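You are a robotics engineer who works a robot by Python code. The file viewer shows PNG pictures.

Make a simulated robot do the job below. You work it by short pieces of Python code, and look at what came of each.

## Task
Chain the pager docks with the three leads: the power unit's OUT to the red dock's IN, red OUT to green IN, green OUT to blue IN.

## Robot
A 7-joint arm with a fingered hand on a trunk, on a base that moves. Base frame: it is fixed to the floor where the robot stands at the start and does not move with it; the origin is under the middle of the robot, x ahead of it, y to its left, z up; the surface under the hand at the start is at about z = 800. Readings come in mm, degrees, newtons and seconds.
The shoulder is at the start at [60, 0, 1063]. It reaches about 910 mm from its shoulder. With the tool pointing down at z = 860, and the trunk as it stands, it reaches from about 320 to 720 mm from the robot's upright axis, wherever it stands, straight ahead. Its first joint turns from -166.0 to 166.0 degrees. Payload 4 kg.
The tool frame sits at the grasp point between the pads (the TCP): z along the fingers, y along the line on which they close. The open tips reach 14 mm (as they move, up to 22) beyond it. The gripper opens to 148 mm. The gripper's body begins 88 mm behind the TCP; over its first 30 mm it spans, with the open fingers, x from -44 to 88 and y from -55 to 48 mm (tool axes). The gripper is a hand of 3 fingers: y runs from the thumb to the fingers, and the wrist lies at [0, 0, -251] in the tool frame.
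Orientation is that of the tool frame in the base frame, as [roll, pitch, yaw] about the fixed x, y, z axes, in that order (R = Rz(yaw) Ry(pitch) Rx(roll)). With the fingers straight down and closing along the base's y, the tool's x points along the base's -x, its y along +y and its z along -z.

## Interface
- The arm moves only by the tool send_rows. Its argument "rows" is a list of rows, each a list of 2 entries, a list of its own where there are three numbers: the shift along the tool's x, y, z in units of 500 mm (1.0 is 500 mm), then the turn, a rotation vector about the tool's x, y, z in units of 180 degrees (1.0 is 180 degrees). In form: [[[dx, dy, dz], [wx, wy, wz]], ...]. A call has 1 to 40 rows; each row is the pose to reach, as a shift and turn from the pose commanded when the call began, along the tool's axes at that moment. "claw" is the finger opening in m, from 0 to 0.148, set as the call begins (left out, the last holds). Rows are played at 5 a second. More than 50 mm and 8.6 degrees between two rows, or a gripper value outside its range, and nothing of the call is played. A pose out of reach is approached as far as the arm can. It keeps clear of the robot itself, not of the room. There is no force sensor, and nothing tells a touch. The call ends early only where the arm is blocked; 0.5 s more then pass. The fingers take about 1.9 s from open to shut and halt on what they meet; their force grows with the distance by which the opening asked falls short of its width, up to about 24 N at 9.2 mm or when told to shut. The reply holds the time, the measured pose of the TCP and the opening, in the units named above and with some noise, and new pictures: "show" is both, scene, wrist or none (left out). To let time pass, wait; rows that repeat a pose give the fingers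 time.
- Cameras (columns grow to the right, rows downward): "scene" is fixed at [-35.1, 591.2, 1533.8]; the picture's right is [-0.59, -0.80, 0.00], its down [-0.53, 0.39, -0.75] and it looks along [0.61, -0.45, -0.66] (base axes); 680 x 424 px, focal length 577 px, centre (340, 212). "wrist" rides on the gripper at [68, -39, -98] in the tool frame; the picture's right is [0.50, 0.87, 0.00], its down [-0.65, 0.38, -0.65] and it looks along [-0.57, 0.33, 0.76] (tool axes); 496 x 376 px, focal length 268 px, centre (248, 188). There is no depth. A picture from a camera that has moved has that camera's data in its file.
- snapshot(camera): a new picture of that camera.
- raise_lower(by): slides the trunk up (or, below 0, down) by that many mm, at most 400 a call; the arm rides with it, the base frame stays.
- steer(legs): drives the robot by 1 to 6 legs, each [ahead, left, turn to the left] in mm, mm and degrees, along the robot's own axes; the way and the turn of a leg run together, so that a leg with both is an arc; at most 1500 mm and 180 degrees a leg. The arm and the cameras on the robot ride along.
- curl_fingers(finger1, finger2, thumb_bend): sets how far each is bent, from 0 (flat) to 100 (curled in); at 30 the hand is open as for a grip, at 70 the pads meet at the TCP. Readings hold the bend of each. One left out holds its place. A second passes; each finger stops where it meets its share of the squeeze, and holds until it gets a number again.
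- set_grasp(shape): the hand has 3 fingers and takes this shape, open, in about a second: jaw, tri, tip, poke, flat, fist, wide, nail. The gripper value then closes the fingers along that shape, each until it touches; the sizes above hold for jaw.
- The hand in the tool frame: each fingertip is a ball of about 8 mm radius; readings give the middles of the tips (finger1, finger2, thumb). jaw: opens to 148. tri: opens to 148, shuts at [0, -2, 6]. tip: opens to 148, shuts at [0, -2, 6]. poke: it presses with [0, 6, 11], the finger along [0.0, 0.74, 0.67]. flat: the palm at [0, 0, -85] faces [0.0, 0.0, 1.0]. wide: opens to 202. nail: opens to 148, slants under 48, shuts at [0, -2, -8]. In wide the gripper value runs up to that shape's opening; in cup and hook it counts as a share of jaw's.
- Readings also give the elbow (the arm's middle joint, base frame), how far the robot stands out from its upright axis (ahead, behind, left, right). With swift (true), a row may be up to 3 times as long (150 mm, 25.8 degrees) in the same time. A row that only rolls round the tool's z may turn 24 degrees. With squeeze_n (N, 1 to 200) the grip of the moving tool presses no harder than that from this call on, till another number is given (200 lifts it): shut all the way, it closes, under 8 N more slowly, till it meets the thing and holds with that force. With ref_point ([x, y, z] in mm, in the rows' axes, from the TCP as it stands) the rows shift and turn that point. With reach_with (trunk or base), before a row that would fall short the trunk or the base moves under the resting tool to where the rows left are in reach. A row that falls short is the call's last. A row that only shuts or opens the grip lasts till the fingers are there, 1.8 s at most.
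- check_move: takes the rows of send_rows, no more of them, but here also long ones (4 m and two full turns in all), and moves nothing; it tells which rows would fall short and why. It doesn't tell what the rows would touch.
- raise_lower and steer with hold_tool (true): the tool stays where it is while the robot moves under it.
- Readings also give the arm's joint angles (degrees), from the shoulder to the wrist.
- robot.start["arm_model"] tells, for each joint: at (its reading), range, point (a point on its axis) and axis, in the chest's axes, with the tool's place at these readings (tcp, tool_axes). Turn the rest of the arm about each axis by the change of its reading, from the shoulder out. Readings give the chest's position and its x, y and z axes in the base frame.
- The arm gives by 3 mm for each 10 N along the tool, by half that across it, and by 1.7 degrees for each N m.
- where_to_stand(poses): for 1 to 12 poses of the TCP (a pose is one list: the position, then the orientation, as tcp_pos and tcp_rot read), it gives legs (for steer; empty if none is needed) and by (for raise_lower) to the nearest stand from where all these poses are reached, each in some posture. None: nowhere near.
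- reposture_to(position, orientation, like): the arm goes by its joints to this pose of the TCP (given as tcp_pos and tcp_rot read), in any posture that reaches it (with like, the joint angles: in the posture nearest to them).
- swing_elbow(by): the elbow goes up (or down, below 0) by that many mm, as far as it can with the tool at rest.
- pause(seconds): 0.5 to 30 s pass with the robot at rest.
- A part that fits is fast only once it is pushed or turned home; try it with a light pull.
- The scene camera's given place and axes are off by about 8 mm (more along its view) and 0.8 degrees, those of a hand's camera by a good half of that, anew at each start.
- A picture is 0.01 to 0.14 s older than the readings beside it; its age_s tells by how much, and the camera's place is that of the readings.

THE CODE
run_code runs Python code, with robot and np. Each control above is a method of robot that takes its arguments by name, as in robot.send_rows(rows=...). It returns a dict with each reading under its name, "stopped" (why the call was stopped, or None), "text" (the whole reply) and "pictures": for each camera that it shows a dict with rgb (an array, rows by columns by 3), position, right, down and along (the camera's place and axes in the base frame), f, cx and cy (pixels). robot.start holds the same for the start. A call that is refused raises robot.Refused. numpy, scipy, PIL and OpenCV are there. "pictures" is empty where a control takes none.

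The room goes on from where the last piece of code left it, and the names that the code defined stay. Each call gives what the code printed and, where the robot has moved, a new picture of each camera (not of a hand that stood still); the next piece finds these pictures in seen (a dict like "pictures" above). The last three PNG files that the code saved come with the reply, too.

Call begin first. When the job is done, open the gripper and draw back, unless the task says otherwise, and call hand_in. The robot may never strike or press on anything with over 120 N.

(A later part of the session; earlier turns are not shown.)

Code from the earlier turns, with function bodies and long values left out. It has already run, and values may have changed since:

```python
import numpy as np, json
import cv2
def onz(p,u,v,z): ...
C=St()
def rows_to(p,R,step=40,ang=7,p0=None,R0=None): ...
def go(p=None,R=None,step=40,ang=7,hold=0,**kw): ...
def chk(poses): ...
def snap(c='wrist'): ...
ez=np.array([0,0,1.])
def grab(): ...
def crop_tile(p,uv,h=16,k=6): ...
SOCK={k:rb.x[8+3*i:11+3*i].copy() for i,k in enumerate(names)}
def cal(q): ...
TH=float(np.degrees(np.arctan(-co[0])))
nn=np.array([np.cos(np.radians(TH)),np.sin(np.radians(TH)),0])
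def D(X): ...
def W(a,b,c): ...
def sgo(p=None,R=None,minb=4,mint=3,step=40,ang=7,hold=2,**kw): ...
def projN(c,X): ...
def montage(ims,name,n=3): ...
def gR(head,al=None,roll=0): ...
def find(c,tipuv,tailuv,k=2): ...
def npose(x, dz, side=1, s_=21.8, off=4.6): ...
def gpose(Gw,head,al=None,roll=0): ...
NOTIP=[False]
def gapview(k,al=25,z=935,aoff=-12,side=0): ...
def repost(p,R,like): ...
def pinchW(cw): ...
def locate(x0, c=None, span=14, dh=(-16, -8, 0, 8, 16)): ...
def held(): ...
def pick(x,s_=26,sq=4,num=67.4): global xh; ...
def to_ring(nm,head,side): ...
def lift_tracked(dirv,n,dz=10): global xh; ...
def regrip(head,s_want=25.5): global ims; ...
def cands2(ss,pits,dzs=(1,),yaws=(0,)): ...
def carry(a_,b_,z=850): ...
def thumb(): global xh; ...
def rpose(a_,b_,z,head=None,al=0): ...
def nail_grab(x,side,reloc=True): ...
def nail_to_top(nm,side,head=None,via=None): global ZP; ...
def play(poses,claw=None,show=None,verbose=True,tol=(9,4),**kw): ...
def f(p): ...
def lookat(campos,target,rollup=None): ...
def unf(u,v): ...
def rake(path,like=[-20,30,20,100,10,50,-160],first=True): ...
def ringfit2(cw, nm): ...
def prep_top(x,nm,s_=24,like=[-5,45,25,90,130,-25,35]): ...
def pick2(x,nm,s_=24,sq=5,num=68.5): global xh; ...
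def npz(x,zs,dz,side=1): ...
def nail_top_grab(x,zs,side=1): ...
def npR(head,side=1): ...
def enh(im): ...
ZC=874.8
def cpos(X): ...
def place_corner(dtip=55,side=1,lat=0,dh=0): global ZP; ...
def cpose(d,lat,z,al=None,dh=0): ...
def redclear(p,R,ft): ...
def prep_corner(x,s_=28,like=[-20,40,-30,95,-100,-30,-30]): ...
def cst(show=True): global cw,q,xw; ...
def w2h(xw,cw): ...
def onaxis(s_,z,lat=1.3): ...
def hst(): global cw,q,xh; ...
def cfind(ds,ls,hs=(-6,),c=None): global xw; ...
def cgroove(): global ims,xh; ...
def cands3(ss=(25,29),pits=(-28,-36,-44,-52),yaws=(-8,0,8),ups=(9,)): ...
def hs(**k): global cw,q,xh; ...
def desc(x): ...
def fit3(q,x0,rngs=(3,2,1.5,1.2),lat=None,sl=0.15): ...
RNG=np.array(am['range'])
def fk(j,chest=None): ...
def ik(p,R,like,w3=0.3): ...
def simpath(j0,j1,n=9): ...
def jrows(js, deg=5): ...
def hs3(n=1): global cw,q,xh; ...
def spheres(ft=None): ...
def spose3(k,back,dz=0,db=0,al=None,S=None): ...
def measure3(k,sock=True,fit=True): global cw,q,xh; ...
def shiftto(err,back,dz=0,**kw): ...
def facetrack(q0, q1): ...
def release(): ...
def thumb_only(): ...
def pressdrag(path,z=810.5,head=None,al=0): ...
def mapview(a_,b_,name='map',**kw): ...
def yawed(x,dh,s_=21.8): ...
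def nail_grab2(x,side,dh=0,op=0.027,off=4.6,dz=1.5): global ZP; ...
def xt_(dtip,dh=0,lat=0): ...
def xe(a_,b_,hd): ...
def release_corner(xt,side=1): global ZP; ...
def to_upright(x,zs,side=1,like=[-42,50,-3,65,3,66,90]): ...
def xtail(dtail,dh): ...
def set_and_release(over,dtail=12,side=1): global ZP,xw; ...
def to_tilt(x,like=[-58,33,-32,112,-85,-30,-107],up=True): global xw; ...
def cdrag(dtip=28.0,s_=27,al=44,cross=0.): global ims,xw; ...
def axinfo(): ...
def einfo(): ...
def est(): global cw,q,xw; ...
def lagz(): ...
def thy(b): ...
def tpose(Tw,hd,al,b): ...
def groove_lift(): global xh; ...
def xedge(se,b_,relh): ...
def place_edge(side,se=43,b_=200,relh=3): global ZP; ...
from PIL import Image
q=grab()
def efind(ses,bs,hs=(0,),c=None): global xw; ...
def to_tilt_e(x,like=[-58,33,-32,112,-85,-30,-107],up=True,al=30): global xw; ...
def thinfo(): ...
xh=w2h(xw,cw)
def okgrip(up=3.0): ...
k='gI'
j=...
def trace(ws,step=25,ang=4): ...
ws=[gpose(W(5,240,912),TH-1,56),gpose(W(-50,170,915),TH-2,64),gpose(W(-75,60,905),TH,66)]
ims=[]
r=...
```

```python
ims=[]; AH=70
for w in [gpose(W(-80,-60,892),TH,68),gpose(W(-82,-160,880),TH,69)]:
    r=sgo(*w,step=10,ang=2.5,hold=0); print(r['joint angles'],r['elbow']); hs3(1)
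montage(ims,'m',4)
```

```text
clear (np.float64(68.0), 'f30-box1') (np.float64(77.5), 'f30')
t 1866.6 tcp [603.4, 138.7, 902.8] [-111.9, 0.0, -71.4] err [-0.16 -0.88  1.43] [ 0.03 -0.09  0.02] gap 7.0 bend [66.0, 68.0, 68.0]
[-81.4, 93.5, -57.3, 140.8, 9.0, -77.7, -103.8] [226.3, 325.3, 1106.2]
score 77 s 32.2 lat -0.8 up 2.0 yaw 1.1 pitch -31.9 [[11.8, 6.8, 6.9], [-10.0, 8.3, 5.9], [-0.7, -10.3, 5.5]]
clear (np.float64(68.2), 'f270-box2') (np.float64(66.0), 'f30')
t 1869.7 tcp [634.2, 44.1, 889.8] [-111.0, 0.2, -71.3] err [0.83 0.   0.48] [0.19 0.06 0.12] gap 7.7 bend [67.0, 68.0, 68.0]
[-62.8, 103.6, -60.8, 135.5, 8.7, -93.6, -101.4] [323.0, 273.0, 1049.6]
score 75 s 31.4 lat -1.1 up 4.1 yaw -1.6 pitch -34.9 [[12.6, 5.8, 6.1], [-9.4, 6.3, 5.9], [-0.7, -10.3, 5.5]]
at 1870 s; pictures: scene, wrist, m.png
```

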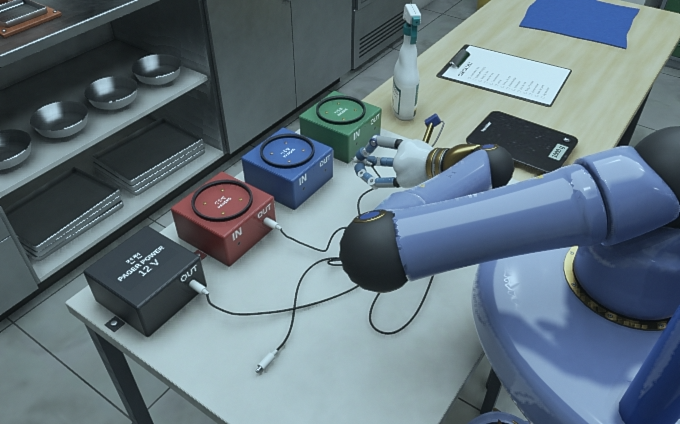

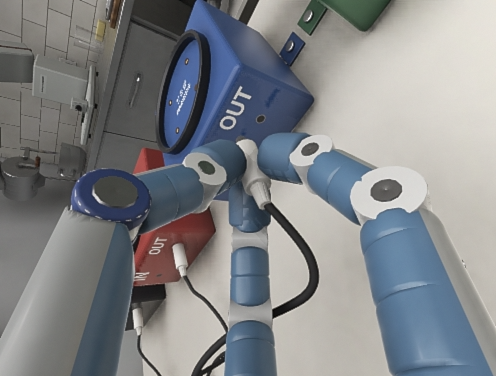

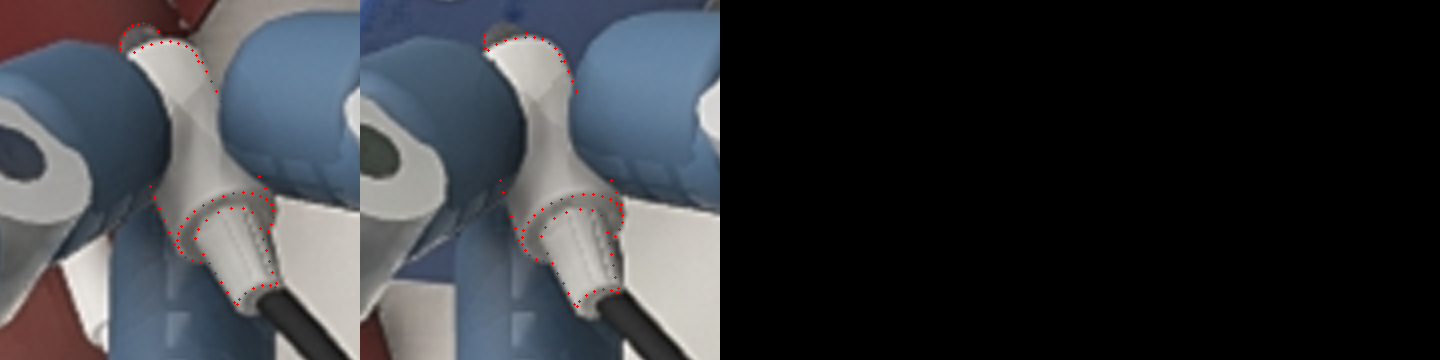

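```python
ims=[]; AH=73
r=sgo(*spose3(k,48,dz=15),step=8,ang=2.5,hold=0); print(r['joint angles'],r['elbow']); hs3(1)
AH=min(80,38-xh[4]-1); print(AH)
r=sgo(*spose3(k,30,dz=2),step=5,ang=2.5,hold=2); print(r['joint angles'],r['elbow']); hs3(1)
ims=[cv2.resize(i,(480,480)) for i in ims]
C.Sfix=SOCK[k].copy(); err,ang=measure3(k)
montage(ims,'m',3)
```

```text
clear (np.float64(65.5), 'f270-box3') (np.float64(33.9), 'f30')
t 1873.0 tcp [666.4, -44.6, 860.2] [-107.1, 0.2, -70.3] err [0.92 1.17 1.09] [ 0.15  0.16 -0.23] gap 7.7 bend [67.0, 68.0, 68.0]
[-38.9, 104.3, -59.1, 121.4, 6.4, -103.6, -113.0] [413.5, 181.2, 1048.4]
score 76 s 31.0 lat -1.1 up 4.3 yaw -0.9 pitch -36.5 [[12.6, 5.8, 6.1], [-9.4, 6.3, 5.9], [-0.7, -10.3, 5.5]]
73.4770365747405
clear (np.float64(47.3), 'f270-box3') (np.float64(20.8), 'f30')
t 1874.7 tcp [683.9, -38.2, 847.8] [-106.5, 0.1, -70.7] err [1.15 1.72 1.34] [0.1  0.01 0.02] gap 7.7 bend [67.0, 68.0, 68.0]
[-39.1, 104.6, -58.0, 117.4, 7.7, -99.6, -114.1] [412.3, 179.0, 1044.3]
score 73 s 31.1 lat -1.1 up 4.3 yaw -2.3 pitch -36.4 [[12.6, 5.8, 6.1], [-9.4, 6.3, 5.9], [-0.7, -10.3, 5.5]]
tip-sock [-30.04   3.01   3.62] ang [-1.2  -0.98] | s,lat,up [31.1 -1.1  4.3] [ -2.28 -36.4 ] 74 | Sfix [ 0.14 -3.62 -1.59] 25.0 lag [0.3 1.9 0.9] [[12.6, 5.8, 6.1], [-9.4, 6.3, 5.9], [-0.7, -10.3, 5.5]]
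at 1875 s; pictures: scene, wrist, m.png
```

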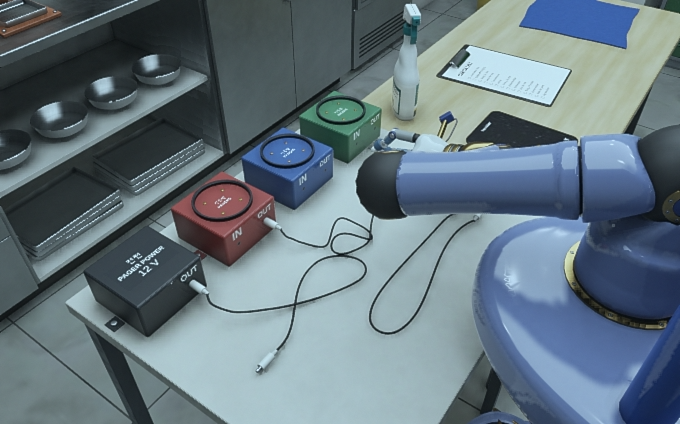

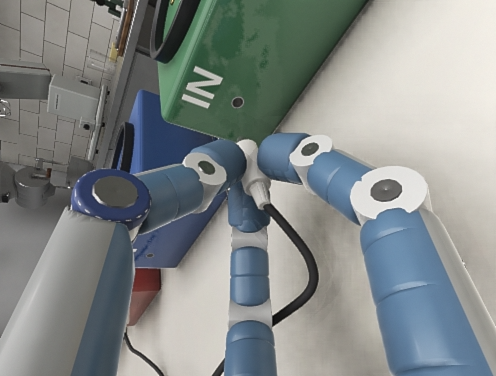

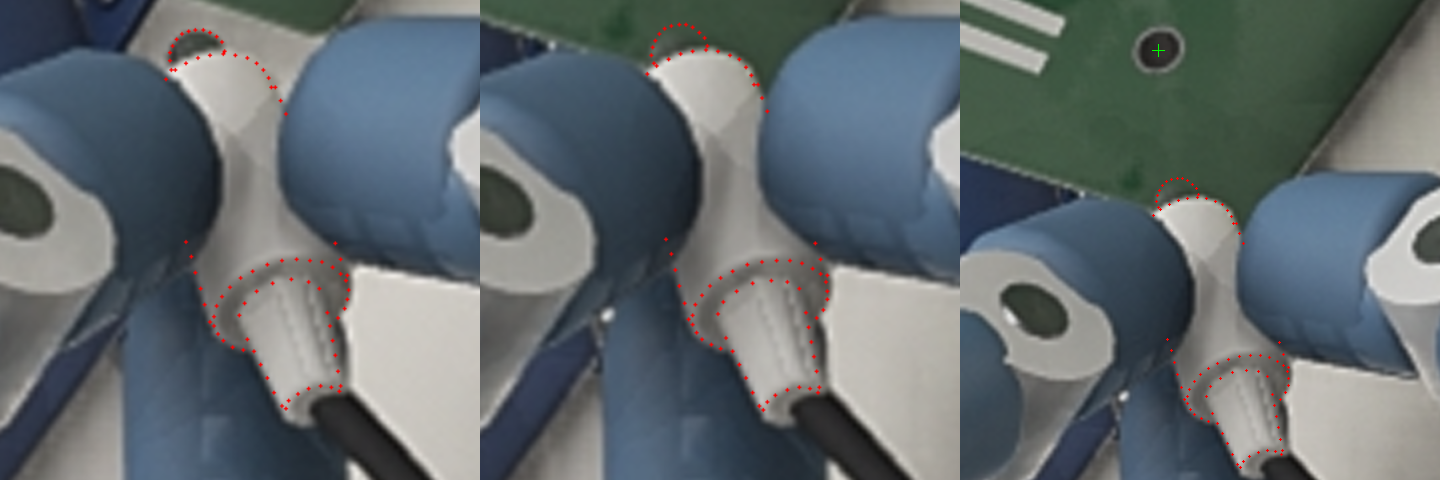

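```python
ims=[]
for back in (20,13,8):
    shiftto(err,back); err,ang=measure3(k)
montage(ims,'m',3)
```

```text
tip-sock [-20.33  -0.86  -0.06] ang [-1.02 -0.95] | s,lat,up [31.  -1.1  4.3] [ -2.13 -36.42] 73 | Sfix [ 0.39 -2.7  -1.48] 25.0 lag [0.6 0.2 0.9] [[12.6, 5.8, 6.1], [-9.4, 6.3, 5.9], [-0.7, -10.3, 5.5]]
tip-sock [-13.47   0.11   0.47] ang [-1.6  -0.46] | s,lat,up [31.3 -1.1  4.2] [ -2.81 -35.84] 75 | Sfix [ 1.07 -3.11 -1.81] 25.0 lag [-0.6  1.4  1.1] [[12.6, 5.8, 6.1], [-9.4, 6.3, 5.9], [-0.7, -10.3, 5.5]]
tip-sock [-7.12 -0.08  0.42] ang [-2.16  0.14] | s,lat,up [31.3 -1.1  4.2] [ -3.47 -35.29] 71 | Sfix [ 0.19 -3.32 -1.91] 25.0 lag [0.1 1.  0.2] [[12.6, 5.8, 6.1], [-9.4, 6.3, 5.9], [-0.7, -10.3, 5.5]]
at 1879 s; pictures: scene, wrist, m.png
```

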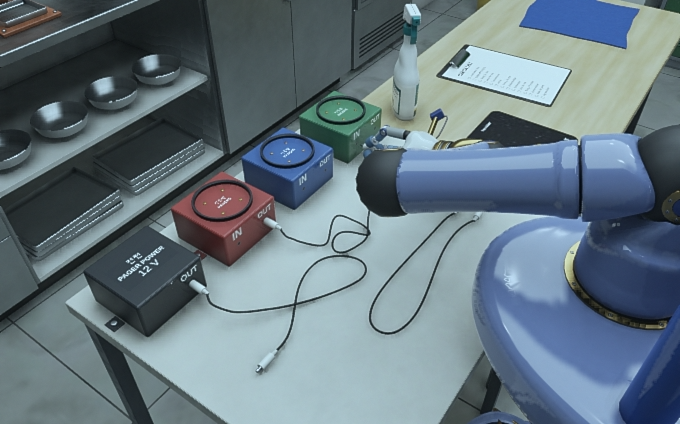

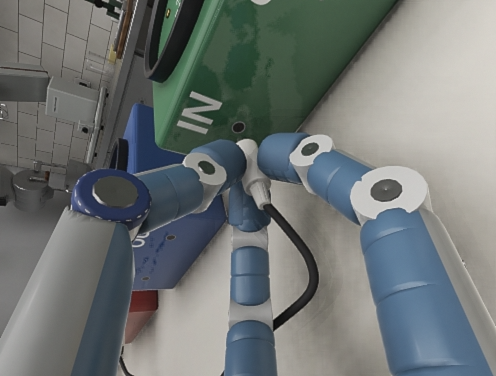

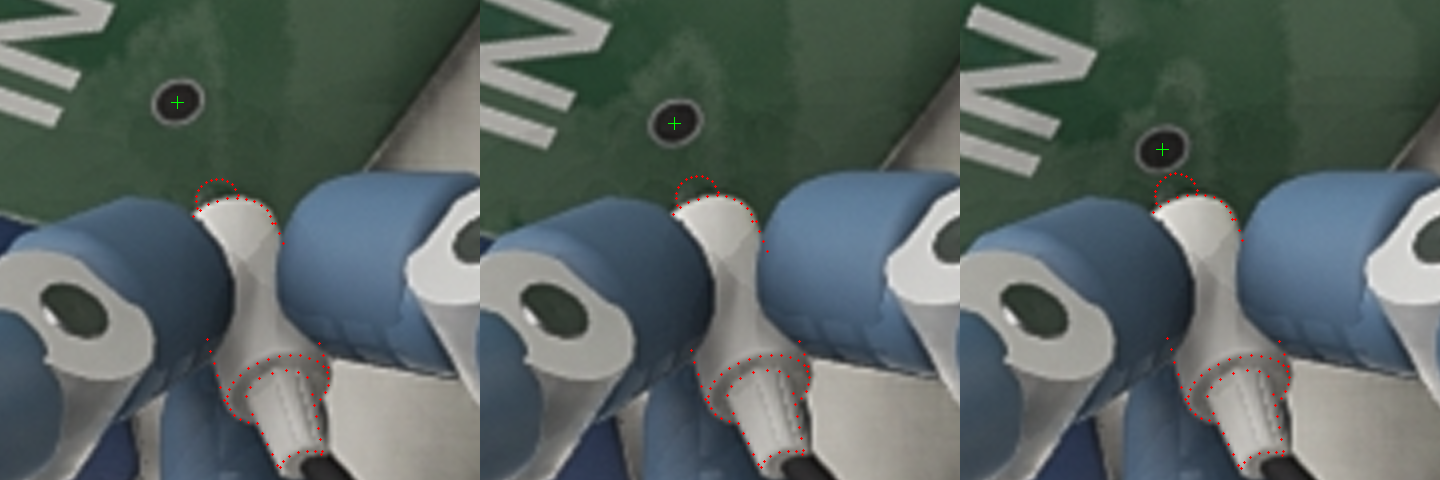

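```python
ims=[]; NOTIP[0]=True
err,ang=measure3(k); err,ang=measure3(k)
shiftto(err,2); err,ang=measure3(k,sock=False); qs=[q]
for i in range(3):
    go(C.p+nn*2,step=1,hold=2,verbose=False); err,ang=measure3(k,sock=False); print('   face',facetrack(qs[-1],q)); qs.append(q)
    if abs(ang).max()>7: break
montage(ims,'m',3)
```

```text
tip-sock [-7.13  0.09 -0.03] ang [-2.01 -0.33] | s,lat,up [31.3 -1.1  4.2] [ -3.31 -35.76] 69 | Sfix [ 0.17 -3.42 -1.75] 25.0 lag [0.2 1.1 0.1] [[12.6, 5.8, 6.1], [-9.4, 6.3, 5.9], [-0.7, -10.3, 5.5]]
tip-sock [-7.12  0.1  -0.05] ang [-1.99 -0.36] | s,lat,up [31.3 -1.1  4.2] [ -3.28 -35.79] 67 | Sfix [ 0.17 -3.41 -1.75] 25.0 lag [0.2 1.1 0.1] [[12.6, 5.8, 6.1], [-9.4, 6.3, 5.9], [-0.7, -10.3, 5.5]]
tip-sock [-1.95  0.06 -0.09] ang [-1.89 -0.54] | s,lat,up [31.3 -1.1  4.2] [ -3.16 -35.95] 68 | Sfix [ 0.17 -3.41 -1.75] 0 lag [-0.4 -0.   1.3] [[12.6, 5.8, 6.1], [-9.4, 6.3, 5.9], [-0.7, -10.3, 5.5]]
tip-sock [ 0.2   0.3  -0.27] ang [-1.49 -0.91] | s,lat,up [31.4 -1.1  4.2] [ -2.63 -36.33] 71 | Sfix [ 0.17 -3.41 -1.75] 0 lag [0.  1.8 0.1] [[12.6, 5.8, 6.1], [-9.4, 6.3, 5.9], [-0.7, -10.3, 5.5]]
   face [ 1.72  0.6  -0.21]
tip-sock [ 2.19  0.29 -0.26] ang [-1.43 -0.88] | s,lat,up [31.4 -1.1  4.2] [ -2.65 -36.35] 72 | Sfix [ 0.17 -3.41 -1.75] 0 lag [-0.4  1.7  0.8] [[12.6, 5.8, 6.1], [-9.4, 6.3, 5.9], [-0.7, -10.3, 5.5]]
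   face [ 2.1  -0.27  0.3 ]
tip-sock [ 4.    0.42 -0.94] ang [-1.25 -2.14] | s,lat,up [31.1 -1.1  4.2] [ -2.41 -37.55] 70 | Sfix [ 0.17 -3.41 -1.75] 0 lag [-0.5  0.1  1.1] [[12.6, 5.8, 6.1], [-9.4, 6.3, 5.9], [-0.7, -10.3, 5.5]]
   face [ 1.11 -0.19 -0.26]
at 1885 s; pictures: scene, wrist, m.png
```

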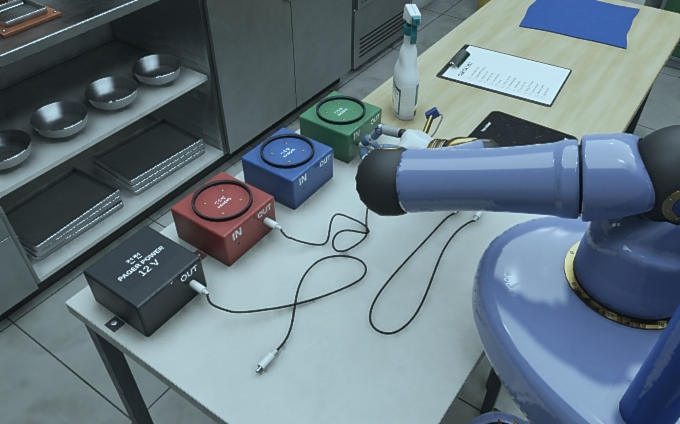

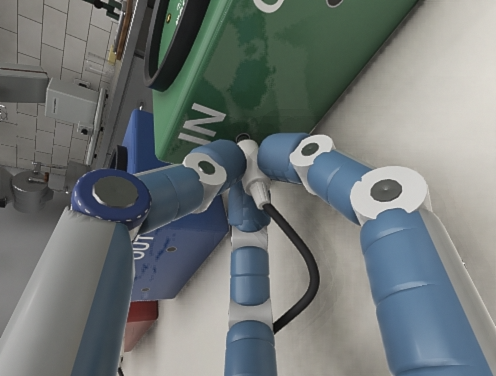

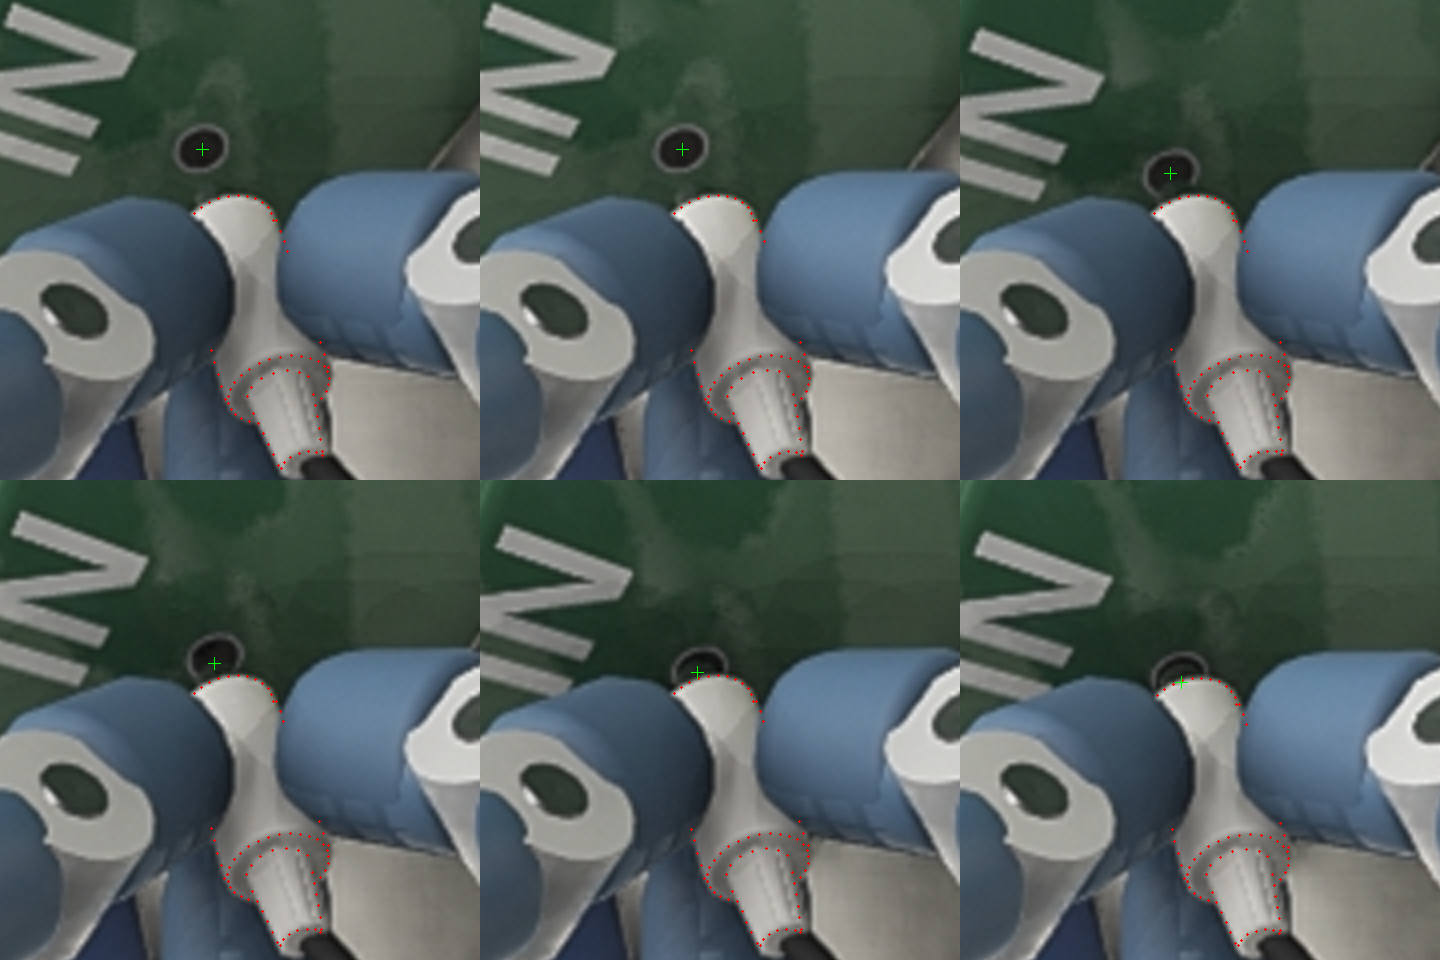

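```python
ims=[]
go(C.p-ez*0.9,step=1,hold=1,verbose=False)
go(claw=0,squeeze_n=13,hold=3,verbose=False); err,ang=measure3(k,sock=False); print('   face',facetrack(qs[-1],q)); qs.append(q)
for i in range(2):
    go(C.p+nn*2,step=1,hold=2,verbose=False); err,ang=measure3(k,sock=False); print('   face',facetrack(qs[-1],q)); qs.append(q)
    if abs(ang).max()>7: break
montage(ims,'m',3)
```

```text
tip-sock [ 4.27  1.06 -1.28] ang [-1.   -0.45] | s,lat,up [31.5 -0.6  3.8] [ -2.04 -35.89] 71 | Sfix [ 0.17 -3.41 -1.75] 0 lag [-0.6  0.7 -0.3] [[11.1, 4.8, 5.6], [-10.1, 5.4, 5.9], [-0.7, -10.3, 5.5]]
   face [ 0.4  -0.61 -0.94]
tip-sock [ 5.83  0.36 -1.07] ang [-2.16 -0.25] | s,lat,up [31.1 -0.7  3.9] [ -3.48 -35.67] 69 | Sfix [ 0.17 -3.41 -1.75] 0 lag [-1.4  0.8  0.1] [[11.1, 4.8, 5.6], [-9.8, 5.9, 5.9], [-0.7, -10.3, 5.5]]
   face [0.68 0.63 0.15]
tip-sock [ 7.4   0.33 -0.99] ang [-2.2  -0.06] | s,lat,up [30.7 -0.8  3.9] [ -3.32 -35.46] 69 | Sfix [ 0.17 -3.41 -1.75] 0 lag [-3.1  1.4  0.1] [[11.0, 6.1, 6.0], [-9.8, 5.9, 5.9], [-0.1, -8.4, 4.6]]
   face [ 1.38 -0.05  0.08]
at 1889 s; pictures: scene, wrist, m.png
```

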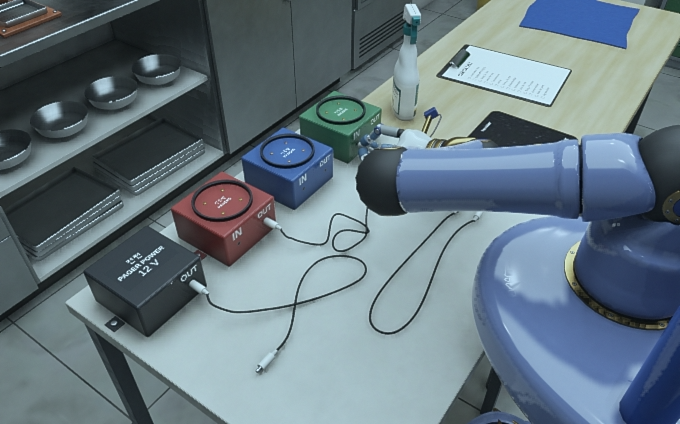

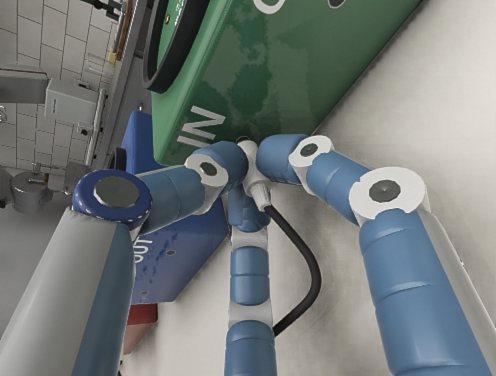

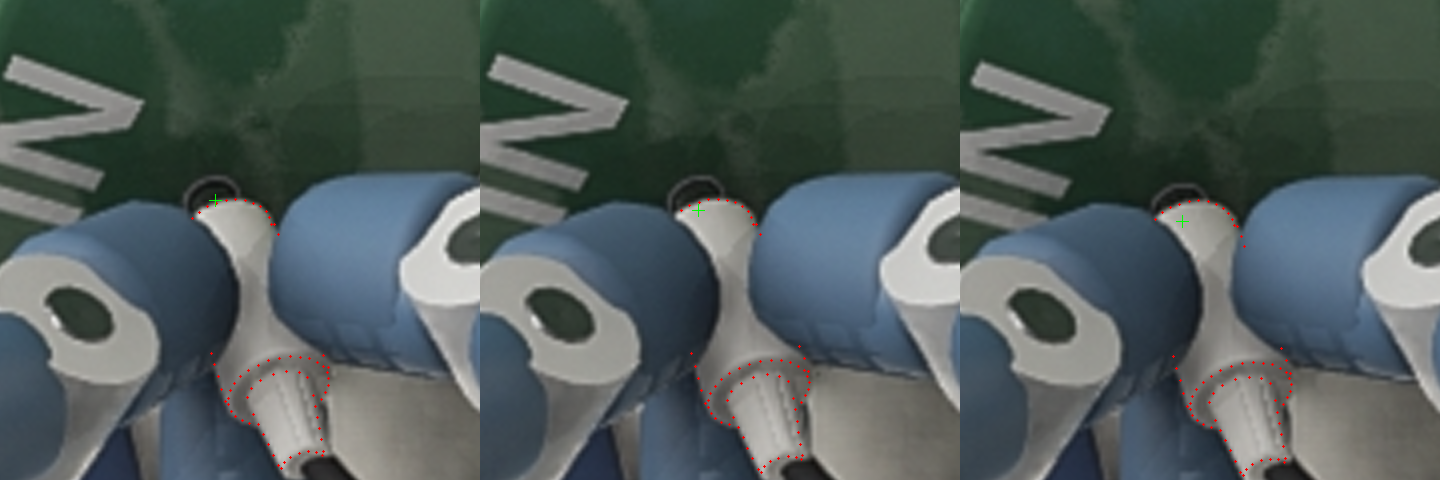

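```python
ims=[]
go(claw=0,squeeze_n=20,hold=3,verbose=False); err,ang=measure3(k,sock=False); print('   face',facetrack(qs[-1],q)); qs.append(q)
for i in range(3):
    go(C.p+nn*2,step=1,hold=2,verbose=False); err,ang=measure3(k,sock=False); print('   face',facetrack(qs[-1],q)); qs.append(q)
    if abs(ang).max()>7: break
montage(ims,'m',4)
```

```text
tip-sock [ 7.23  0.34 -1.43] ang [-2.19 -0.26] | s,lat,up [30.5 -0.8  3.6] [ -3.32 -35.67] 65 | Sfix [ 0.17 -3.41 -1.75] 0 lag [-2.8  1.4  0.1] [[11.0, 6.1, 6.0], [-9.8, 5.9, 5.9], [-0.1, -8.4, 4.6]]
   face [0.27 0.01 0.04]
tip-sock [ 8.97  0.71 -1.58] ang [-1.21 -0.73] | s,lat,up [30.2 -0.9  3.7] [ -2.14 -36.16] 65 | Sfix [ 0.17 -3.41 -1.75] 0 lag [-2.9  0.6 -0.1] [[11.0, 6.1, 6.0], [-9.6, 6.4, 6.2], [0.3, -9.8, 4.3]]
   face [ 0.97 -0.41  0.21]
tip-sock [10.89  0.95 -1.85] ang [-1.08 -0.69] | s,lat,up [30.1 -0.8  3.4] [ -1.84 -36.1 ] 67 | Sfix [ 0.17 -3.41 -1.75] 0 lag [-3.6  0.1  1.5] [[11.0, 6.1, 6.0], [-9.6, 6.4, 6.2], [-0.1, -8.4, 4.3]]
   face [ 1.24 -0.07  0.2 ]
tip-sock [12.79  0.96 -1.92] ang [-1.03 -0.66] | s,lat,up [30.  -0.8  3.3] [ -1.78 -36.06] 62 | Sfix [ 0.17 -3.41 -1.75] 0 lag [-4.7  1.1  1.4] [[11.0, 6.1, 6.0], [-9.6, 6.4, 6.2], [-0.1, -8.4, 4.3]]
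   face [0.73 0.13 0.28]
at 1895 s; pictures: scene, wrist, m.png
```

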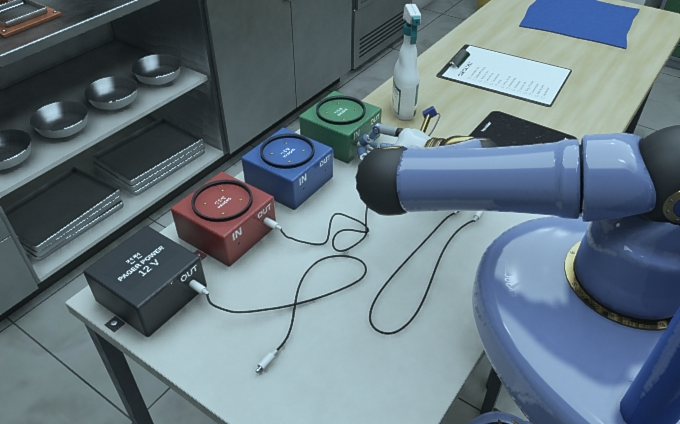

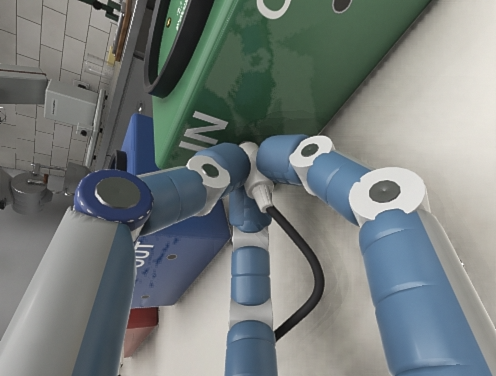

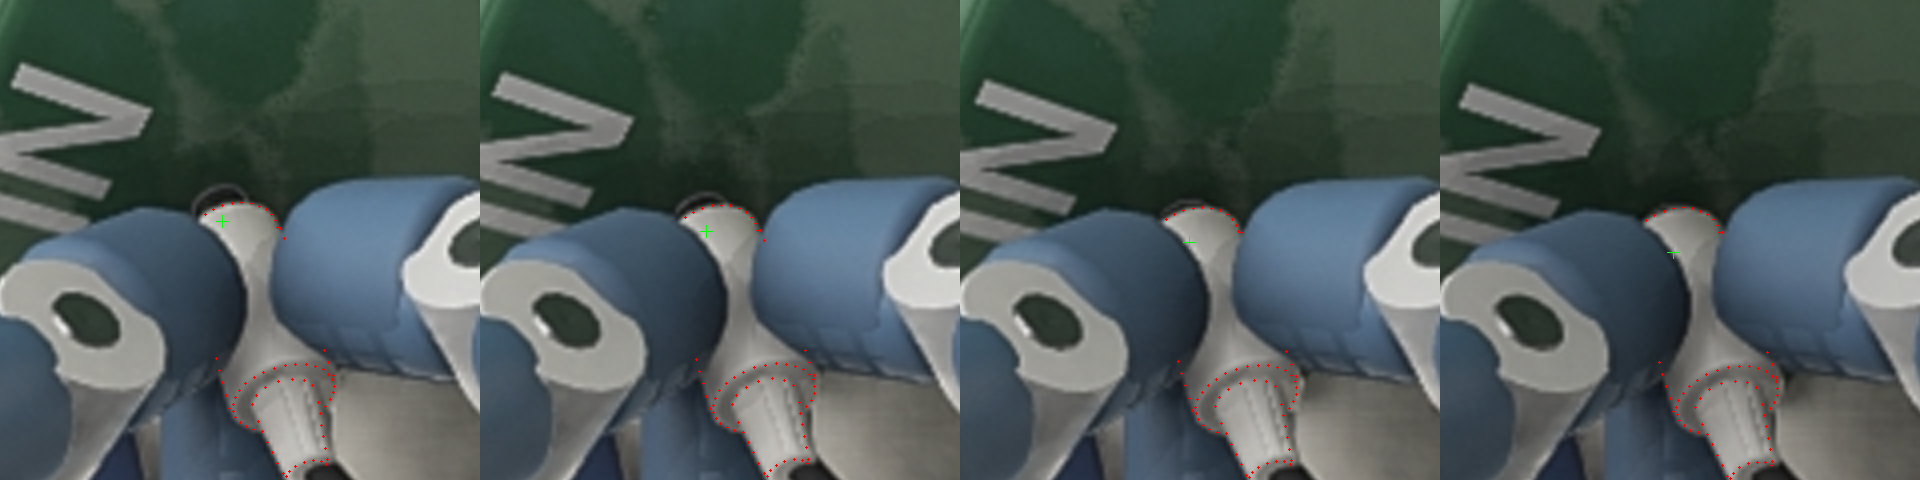

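```python
ims=[]
for i in range(3):
    go(C.p+nn*2,step=1,hold=2,verbose=False); s0=desc(xh)[0]; err,ang=measure3(k,sock=False); f_=facetrack(qs[-1],q); print('   face',f_,'plug',f_[0]+desc(xh)[0]-s0); qs.append(q)
    if abs(ang).max()>7 or err[0]>17.5: break
montage(ims,'m',4)
```

```text
tip-sock [14.69  0.63 -1.26] ang [-1.61  1.27] | s,lat,up [30.  -0.8  2.9] [ -2.49 -34.17] 63 | Sfix [ 0.17 -3.41 -1.75] 0 lag [-5.1  1.1  0.2] [[11.0, 6.1, 6.0], [-9.6, 6.4, 6.2], [-0.1, -8.4, 4.3]]
   face [ 2.25  0.11 -0.84] plug 2.2760633735630513
tip-sock [16.45  0.94 -1.64] ang [-0.9   0.36] | s,lat,up [29.7 -0.8  3. ] [ -1.81 -35.01] 63 | Sfix [ 0.17 -3.41 -1.75] 0 lag [-4.2  0.4  1. ] [[11.0, 6.1, 6.0], [-9.6, 6.4, 6.2], [-0.1, -8.4, 4.3]]
   face [ 2.53 -0.1   0.3 ] plug 2.2217432498340735
tip-sock [18.21  0.69 -1.78] ang [-1.49  0.04] | s,lat,up [29.5 -0.8  3. ] [ -2.4  -35.27] 61 | Sfix [ 0.17 -3.41 -1.75] 0 lag [-6.1  0.5  1.1] [[11.0, 6.1, 6.0], [-9.6, 6.4, 6.2], [-0.1, -8.4, 4.3]]
   face [0.16 0.11 0.  ] plug -0.08179048169714775
at 1899 s; pictures: scene, wrist, m.png
```

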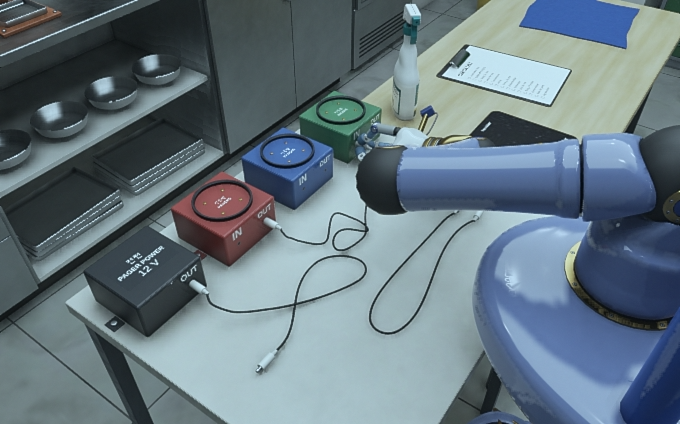

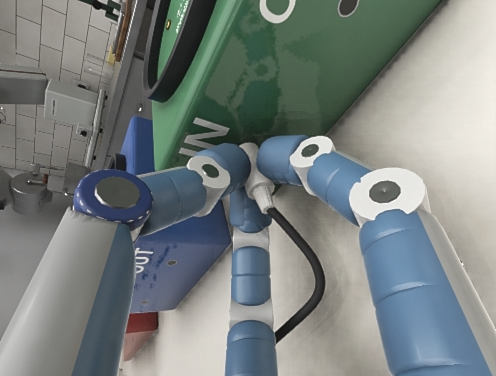

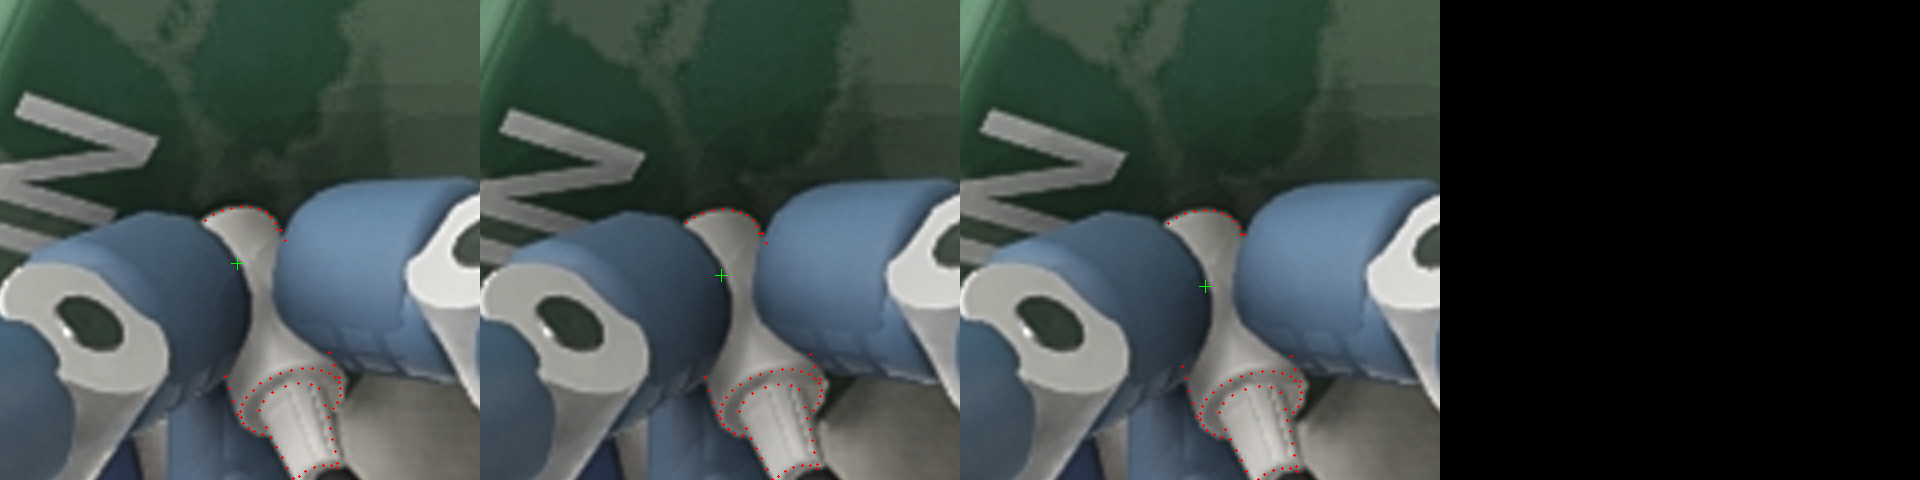

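```python
ims=[]
go(C.p+nn*1.5,step=1,hold=2,verbose=False); s0=desc(xh)[0]; err,ang=measure3(k,sock=False); f_=facetrack(qs[-1],q); print('   face',f_,'plug',f_[0]+desc(xh)[0]-s0); qs.append(q)
if f_[0]<0.7:
    q1=release(); NOTIP[0]=False; ims.append(cv2.resize(q1['rgb'][90:210,188:308],(480,480),interpolation=cv2.INTER_CUBIC))
montage(ims,'m',2)
```

```text
tip-sock [19.25  0.47 -1.77] ang [-1.93  0.1 ] | s,lat,up [29.1 -0.8  2.9] [ -2.96 -35.05] 63 | Sfix [ 0.17 -3.41 -1.75] 0 lag [-7.2  0.5  1.1] [[11.0, 6.1, 6.0], [-9.6, 6.4, 6.2], [-0.1, -8.4, 4.3]]
   face [ 0.43 -0.01  0.  ] plug -0.004810562471750046
t 1901.6 tcp [725.5, -27.7, 842.7] [-106.4, 0.1, -70.7] err [-1.85 -0.3   1.12] [ 0.14 -0.08  0.02] gap 7.0 bend [68.0, 68.0, 69.0]
at 1910 s; pictures: scene, wrist, m.png
```

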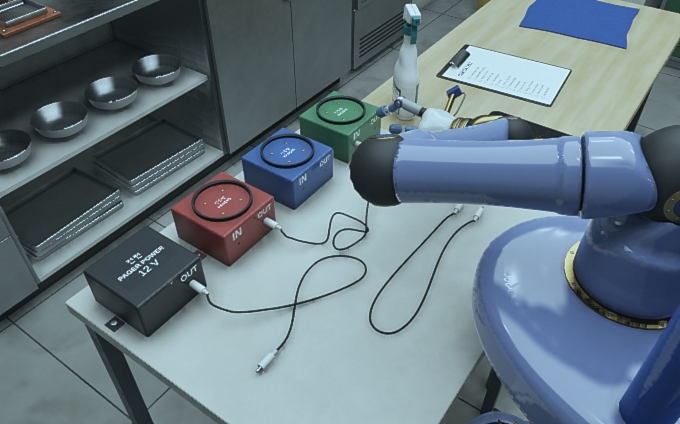

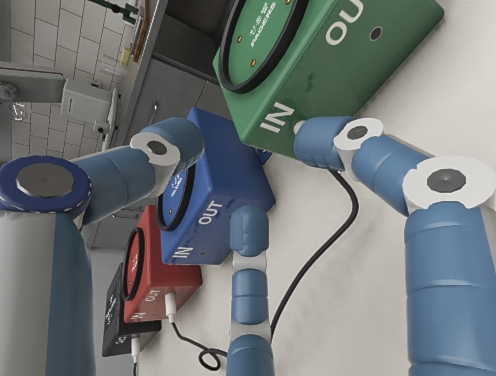

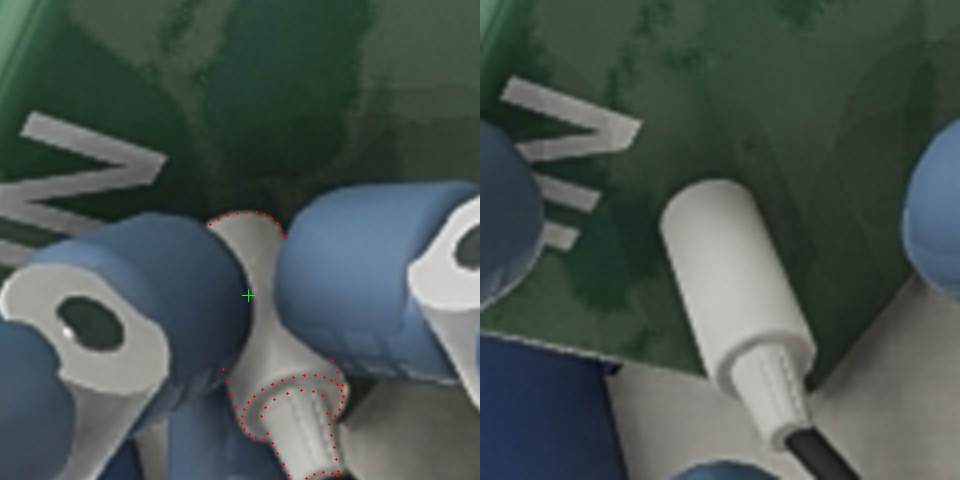

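```python
sgo(C.p+[0,0,70]-nn*15,step=20,hold=0,verbose=False)
p,R=gapview('gI',side=-50); j,e=ik(p+[0,0,50]-nn*30,R,[0,35,0,110,0,35,-110]); print(j,e)
simpath(C.last['joint angles'],j,6)
repost(p+[0,0,50]-nn*30,R,[float(v) for v in j]); go(claw=0.11,hold=3,verbose=False)
r=sgo(p,R,step=15); q=grab(); c=cal(q)
im=crop_tile(c,np.round(projN(c,SOCK['gI']-nn*15)),50,7); Image.fromarray(im).save('m.png')
```

```text
[  42.   41.   48.  104.  -42.   28. -172.] 0.0
[ -87. -258.  975.] 0 [ 0.91  0.31 -0.29] [ 420.  192. 1102.]
[-155. -343.  817.] 32 [ 0.83 -0.05 -0.55] [ 464.  114. 1154.]
[-176. -293.  714.] 51 [ 0.61 -0.05 -0.79] [ 476.   30. 1209.]
[-124. -220.  725.] 57 [ 0.45  0.13 -0.88] [ 457.  -49. 1269.]
[ -59. -203.  832.] 52 [ 0.39  0.23 -0.89] [ 409. -109. 1330.]
[ -41. -240.  985.] 49 [ 0.39  0.13 -0.91] [ 340. -139. 1387.]
t 1915.5 tcp [702.9, -18.2, 985.1] [-155.1, -0.1, -71.3] err [ 0.54 -0.7   0.1 ] [-0.13  0.06  0.12] gap 45.6 bend [58.0, 58.0, 58.0]
[41.4, 40.9, 47.4, 103.6, -41.5, 27.7, -172.5] [342.0, -138.0, 1387.0] None
clear (np.float64(39.5), 'f30-box3') (np.float64(107.5), 'f150')
t 1918.7 tcp [730.6, -7.8, 936.6] [-155.1, 0.0, -71.3] err [-0.19  0.15  1.6 ] [-0.03  0.09  0.12] gap 109.2 bend [40.0, 40.0, 41.0]
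at 1919 s; pictures: scene, wrist, m.png
```

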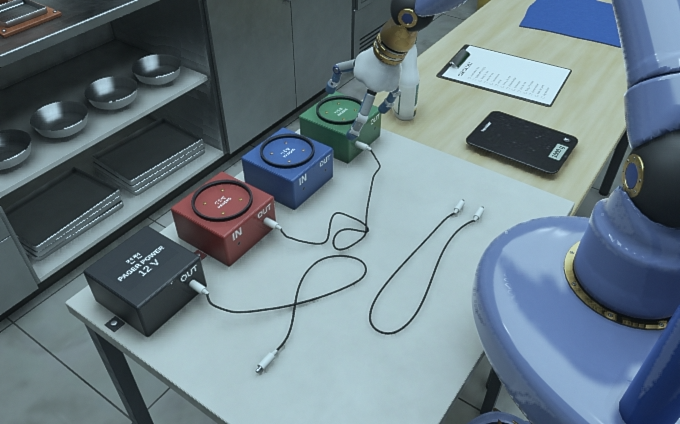

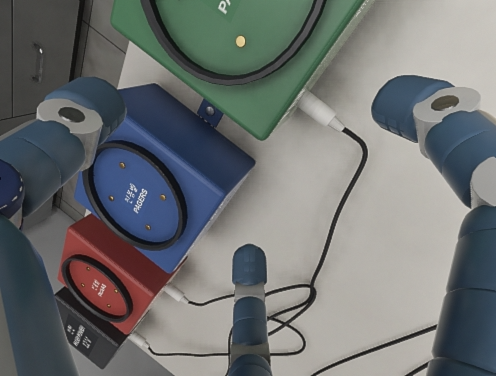

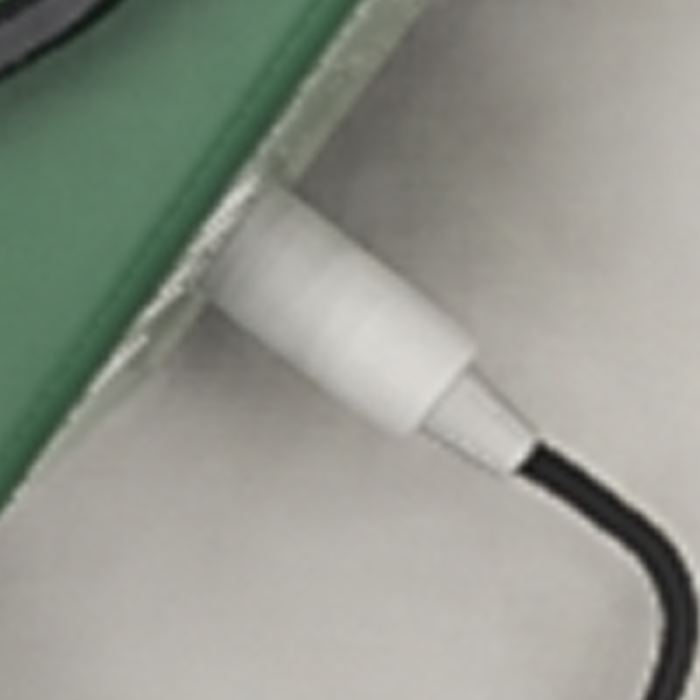

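```python
sgo(W(-70,-230,990),gR(TH,20),step=20,hold=0,verbose=False)
r=sgo(W(-120,20,1000),gR(TH+10,5),step=30,hold=0); print(r['joint angles'])
robot.set_grasp(shape='nail'); go(claw=0.027,hold=3,verbose=False,squeeze_n=200)
sc_=snap('scene'); T=onz(sc_,255,372,806); E=onz(sc_,276,349,806); h=np.degrees(np.arctan2(*(T-E)[[1,0]])); print(D(T),h-TH)
xB=np.array([*W(-173,262,806),h,0])
for side in (1,-1):
    print(side,ik(*npose(xB,130,side),[-50,40,0,100,0,45,0]),ik(*npz(xedge(43,230,0),ZC,10,side),[-45,70,0,45,0,65,0]))
```

```text
clear (np.float64(113.5), 'f270-box3') (np.float64(165.4), 'f150')
t 1922.8 tcp [541.7, 201.3, 999.4] [-175.2, -0.1, -61.3] err [-0.7  -2.12 -0.6 ] [-0.18  0.13  0.12] gap 109.2 bend [40.0, 40.0, 41.0]
[20.1, 38.0, 61.9, 110.3, -43.7, 53.0, -146.1]
[-167.72  249.75  806.  ] 90.74665786453525
1 (array([-55.,  38.,  -0.,  98.,   0.,  44.,  35.]), 0.0) (array([-44.,  72.,  -0.,  40.,   0.,  69., 115.]), 0.0)
-1 (array([ -55.,   37.,    0.,  100.,   -0.,   43., -144.]), 0.0) (array([-44.,  73.,   0.,  37.,  -0.,  70., -64.]), 0.0)
at 1927 s; pictures: scene, wrist
```

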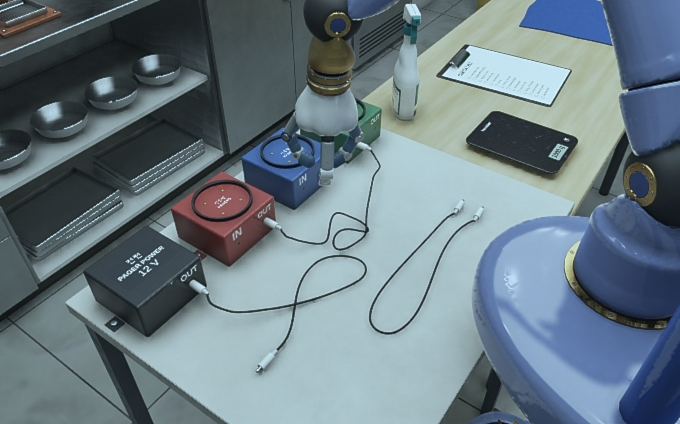

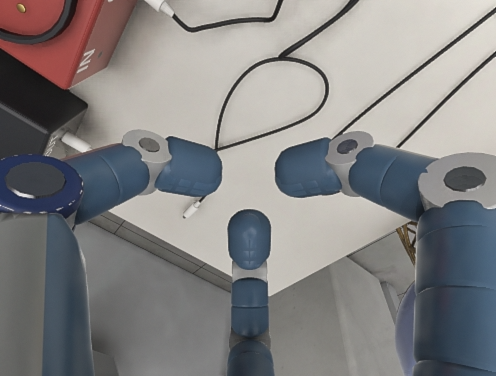

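```python
p,R=npose(xB,150,-1); simpath(C.last['joint angles'],[-55,37,0,100,0,43,-144],5)
repost(p,R,[-55,37,0,100,0,43,-144]); sgo(*npose(xB,60,-1),step=20,verbose=False)
q=grab(); c=cal(q); Image.fromarray(cv2.resize(q['rgb'],None,fx=2,fy=2,interpolation=cv2.INTER_CUBIC)).save('w.png')
```

```text
[-120.   18. 1001.] 0 [ 0.08  0.04 -1.  ] [ 363.  -47. 1403.]
[-142.   78.  964.] 7 [-0.03  0.01 -1.  ] [ 372.   20. 1399.]
[-160.  131.  940.] 11 [-0.08 -0.02 -1.  ] [ 359.   86. 1397.]
[-171.  182.  929.] 12 [-0.06 -0.03 -1.  ] [ 326.  144. 1396.]
[-177.  238.  933.] 11 [-0.  0. -1.] [ 278.  189. 1396.]
t 1929.1 tcp [417.0, 394.0, 949.8] [179.9, -0.3, -70.4] err [-0.93  0.18 -0.2 ] [-0.32 -0.01  0.27] gap 25.8 bend [68.0, 68.0, 56.0]
[-53.0, 35.3, 3.0, 99.3, -2.6, 45.7, -142.2] [276.4, 182.3, 1402.8] None
at 1931 s; pictures: scene, wrist, w.png
```

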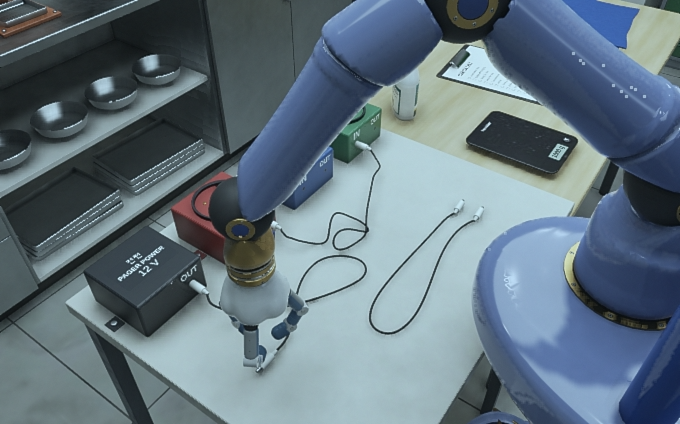

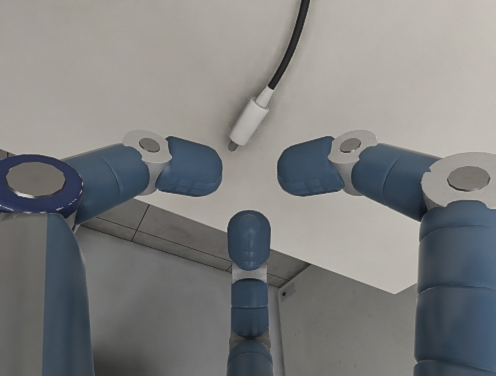

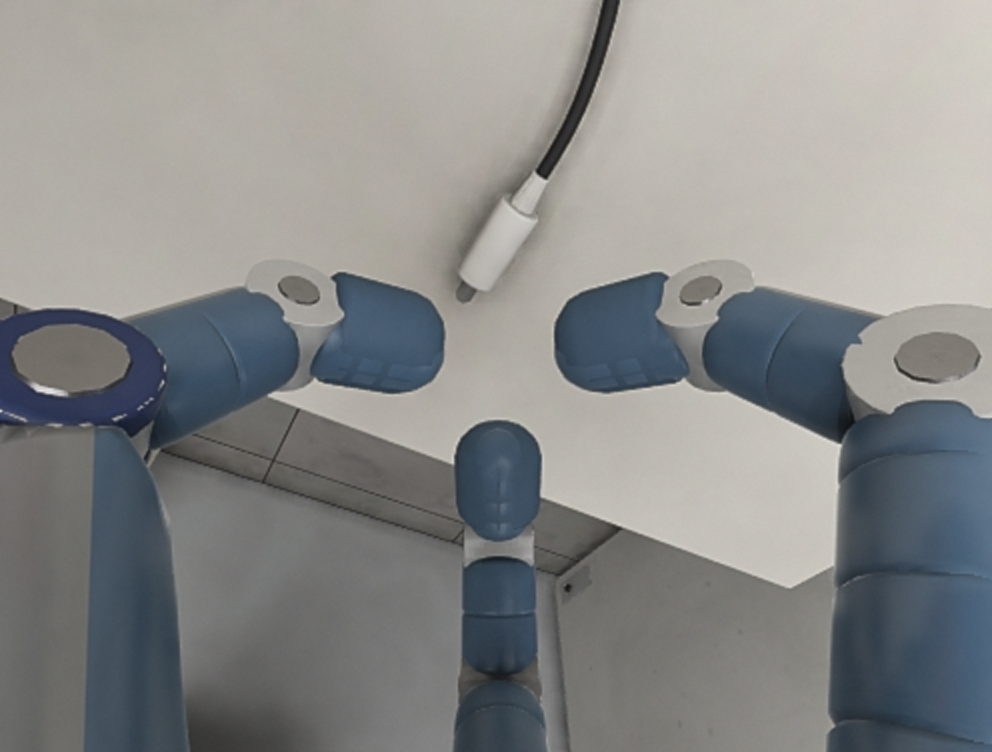

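```python
ZP=806.; x=find(c,(462,300),(541,176),k=2)
ims,ok=nail_grab2(x,-1); print(ok); montage(ims,'m',2)
```

```text
[412.21 413.75 806.   108.56   0.01] [-176.39  260.85  806.  ] 0.54
plug [413.2  412.81 806.01 108.49   0.01] {'rear': 0.6, 'front': 0.48, 'end': 0.42, 'side': 0.28, 'root': 0.44, 'cone': 0.4, 'tip': 0.03, 'pin': 0.07}
clear (np.float64(116.4), 'f270-box0') (np.float64(-1.5), 'f30')
t 1936.8 tcp [414.1, 390.6, 800.5] [-180.0, -0.1, -71.5] err [-1.17 -0.55 -1.  ] [-0.09 -0.03 -0.02] gap 25.8 bend [68.0, 68.0, 56.0]
[[12.2, 8.4, -8.0], [-12.8, 8.3, -9.0], [1.1, -15.8, -8.2]]
[[12.2, 7.5, -8.0], [-13.5, 8.0, -8.6], [1.1, -15.8, -8.2]] 14.8
True
at 1941 s; pictures: scene, wrist, m.png
```

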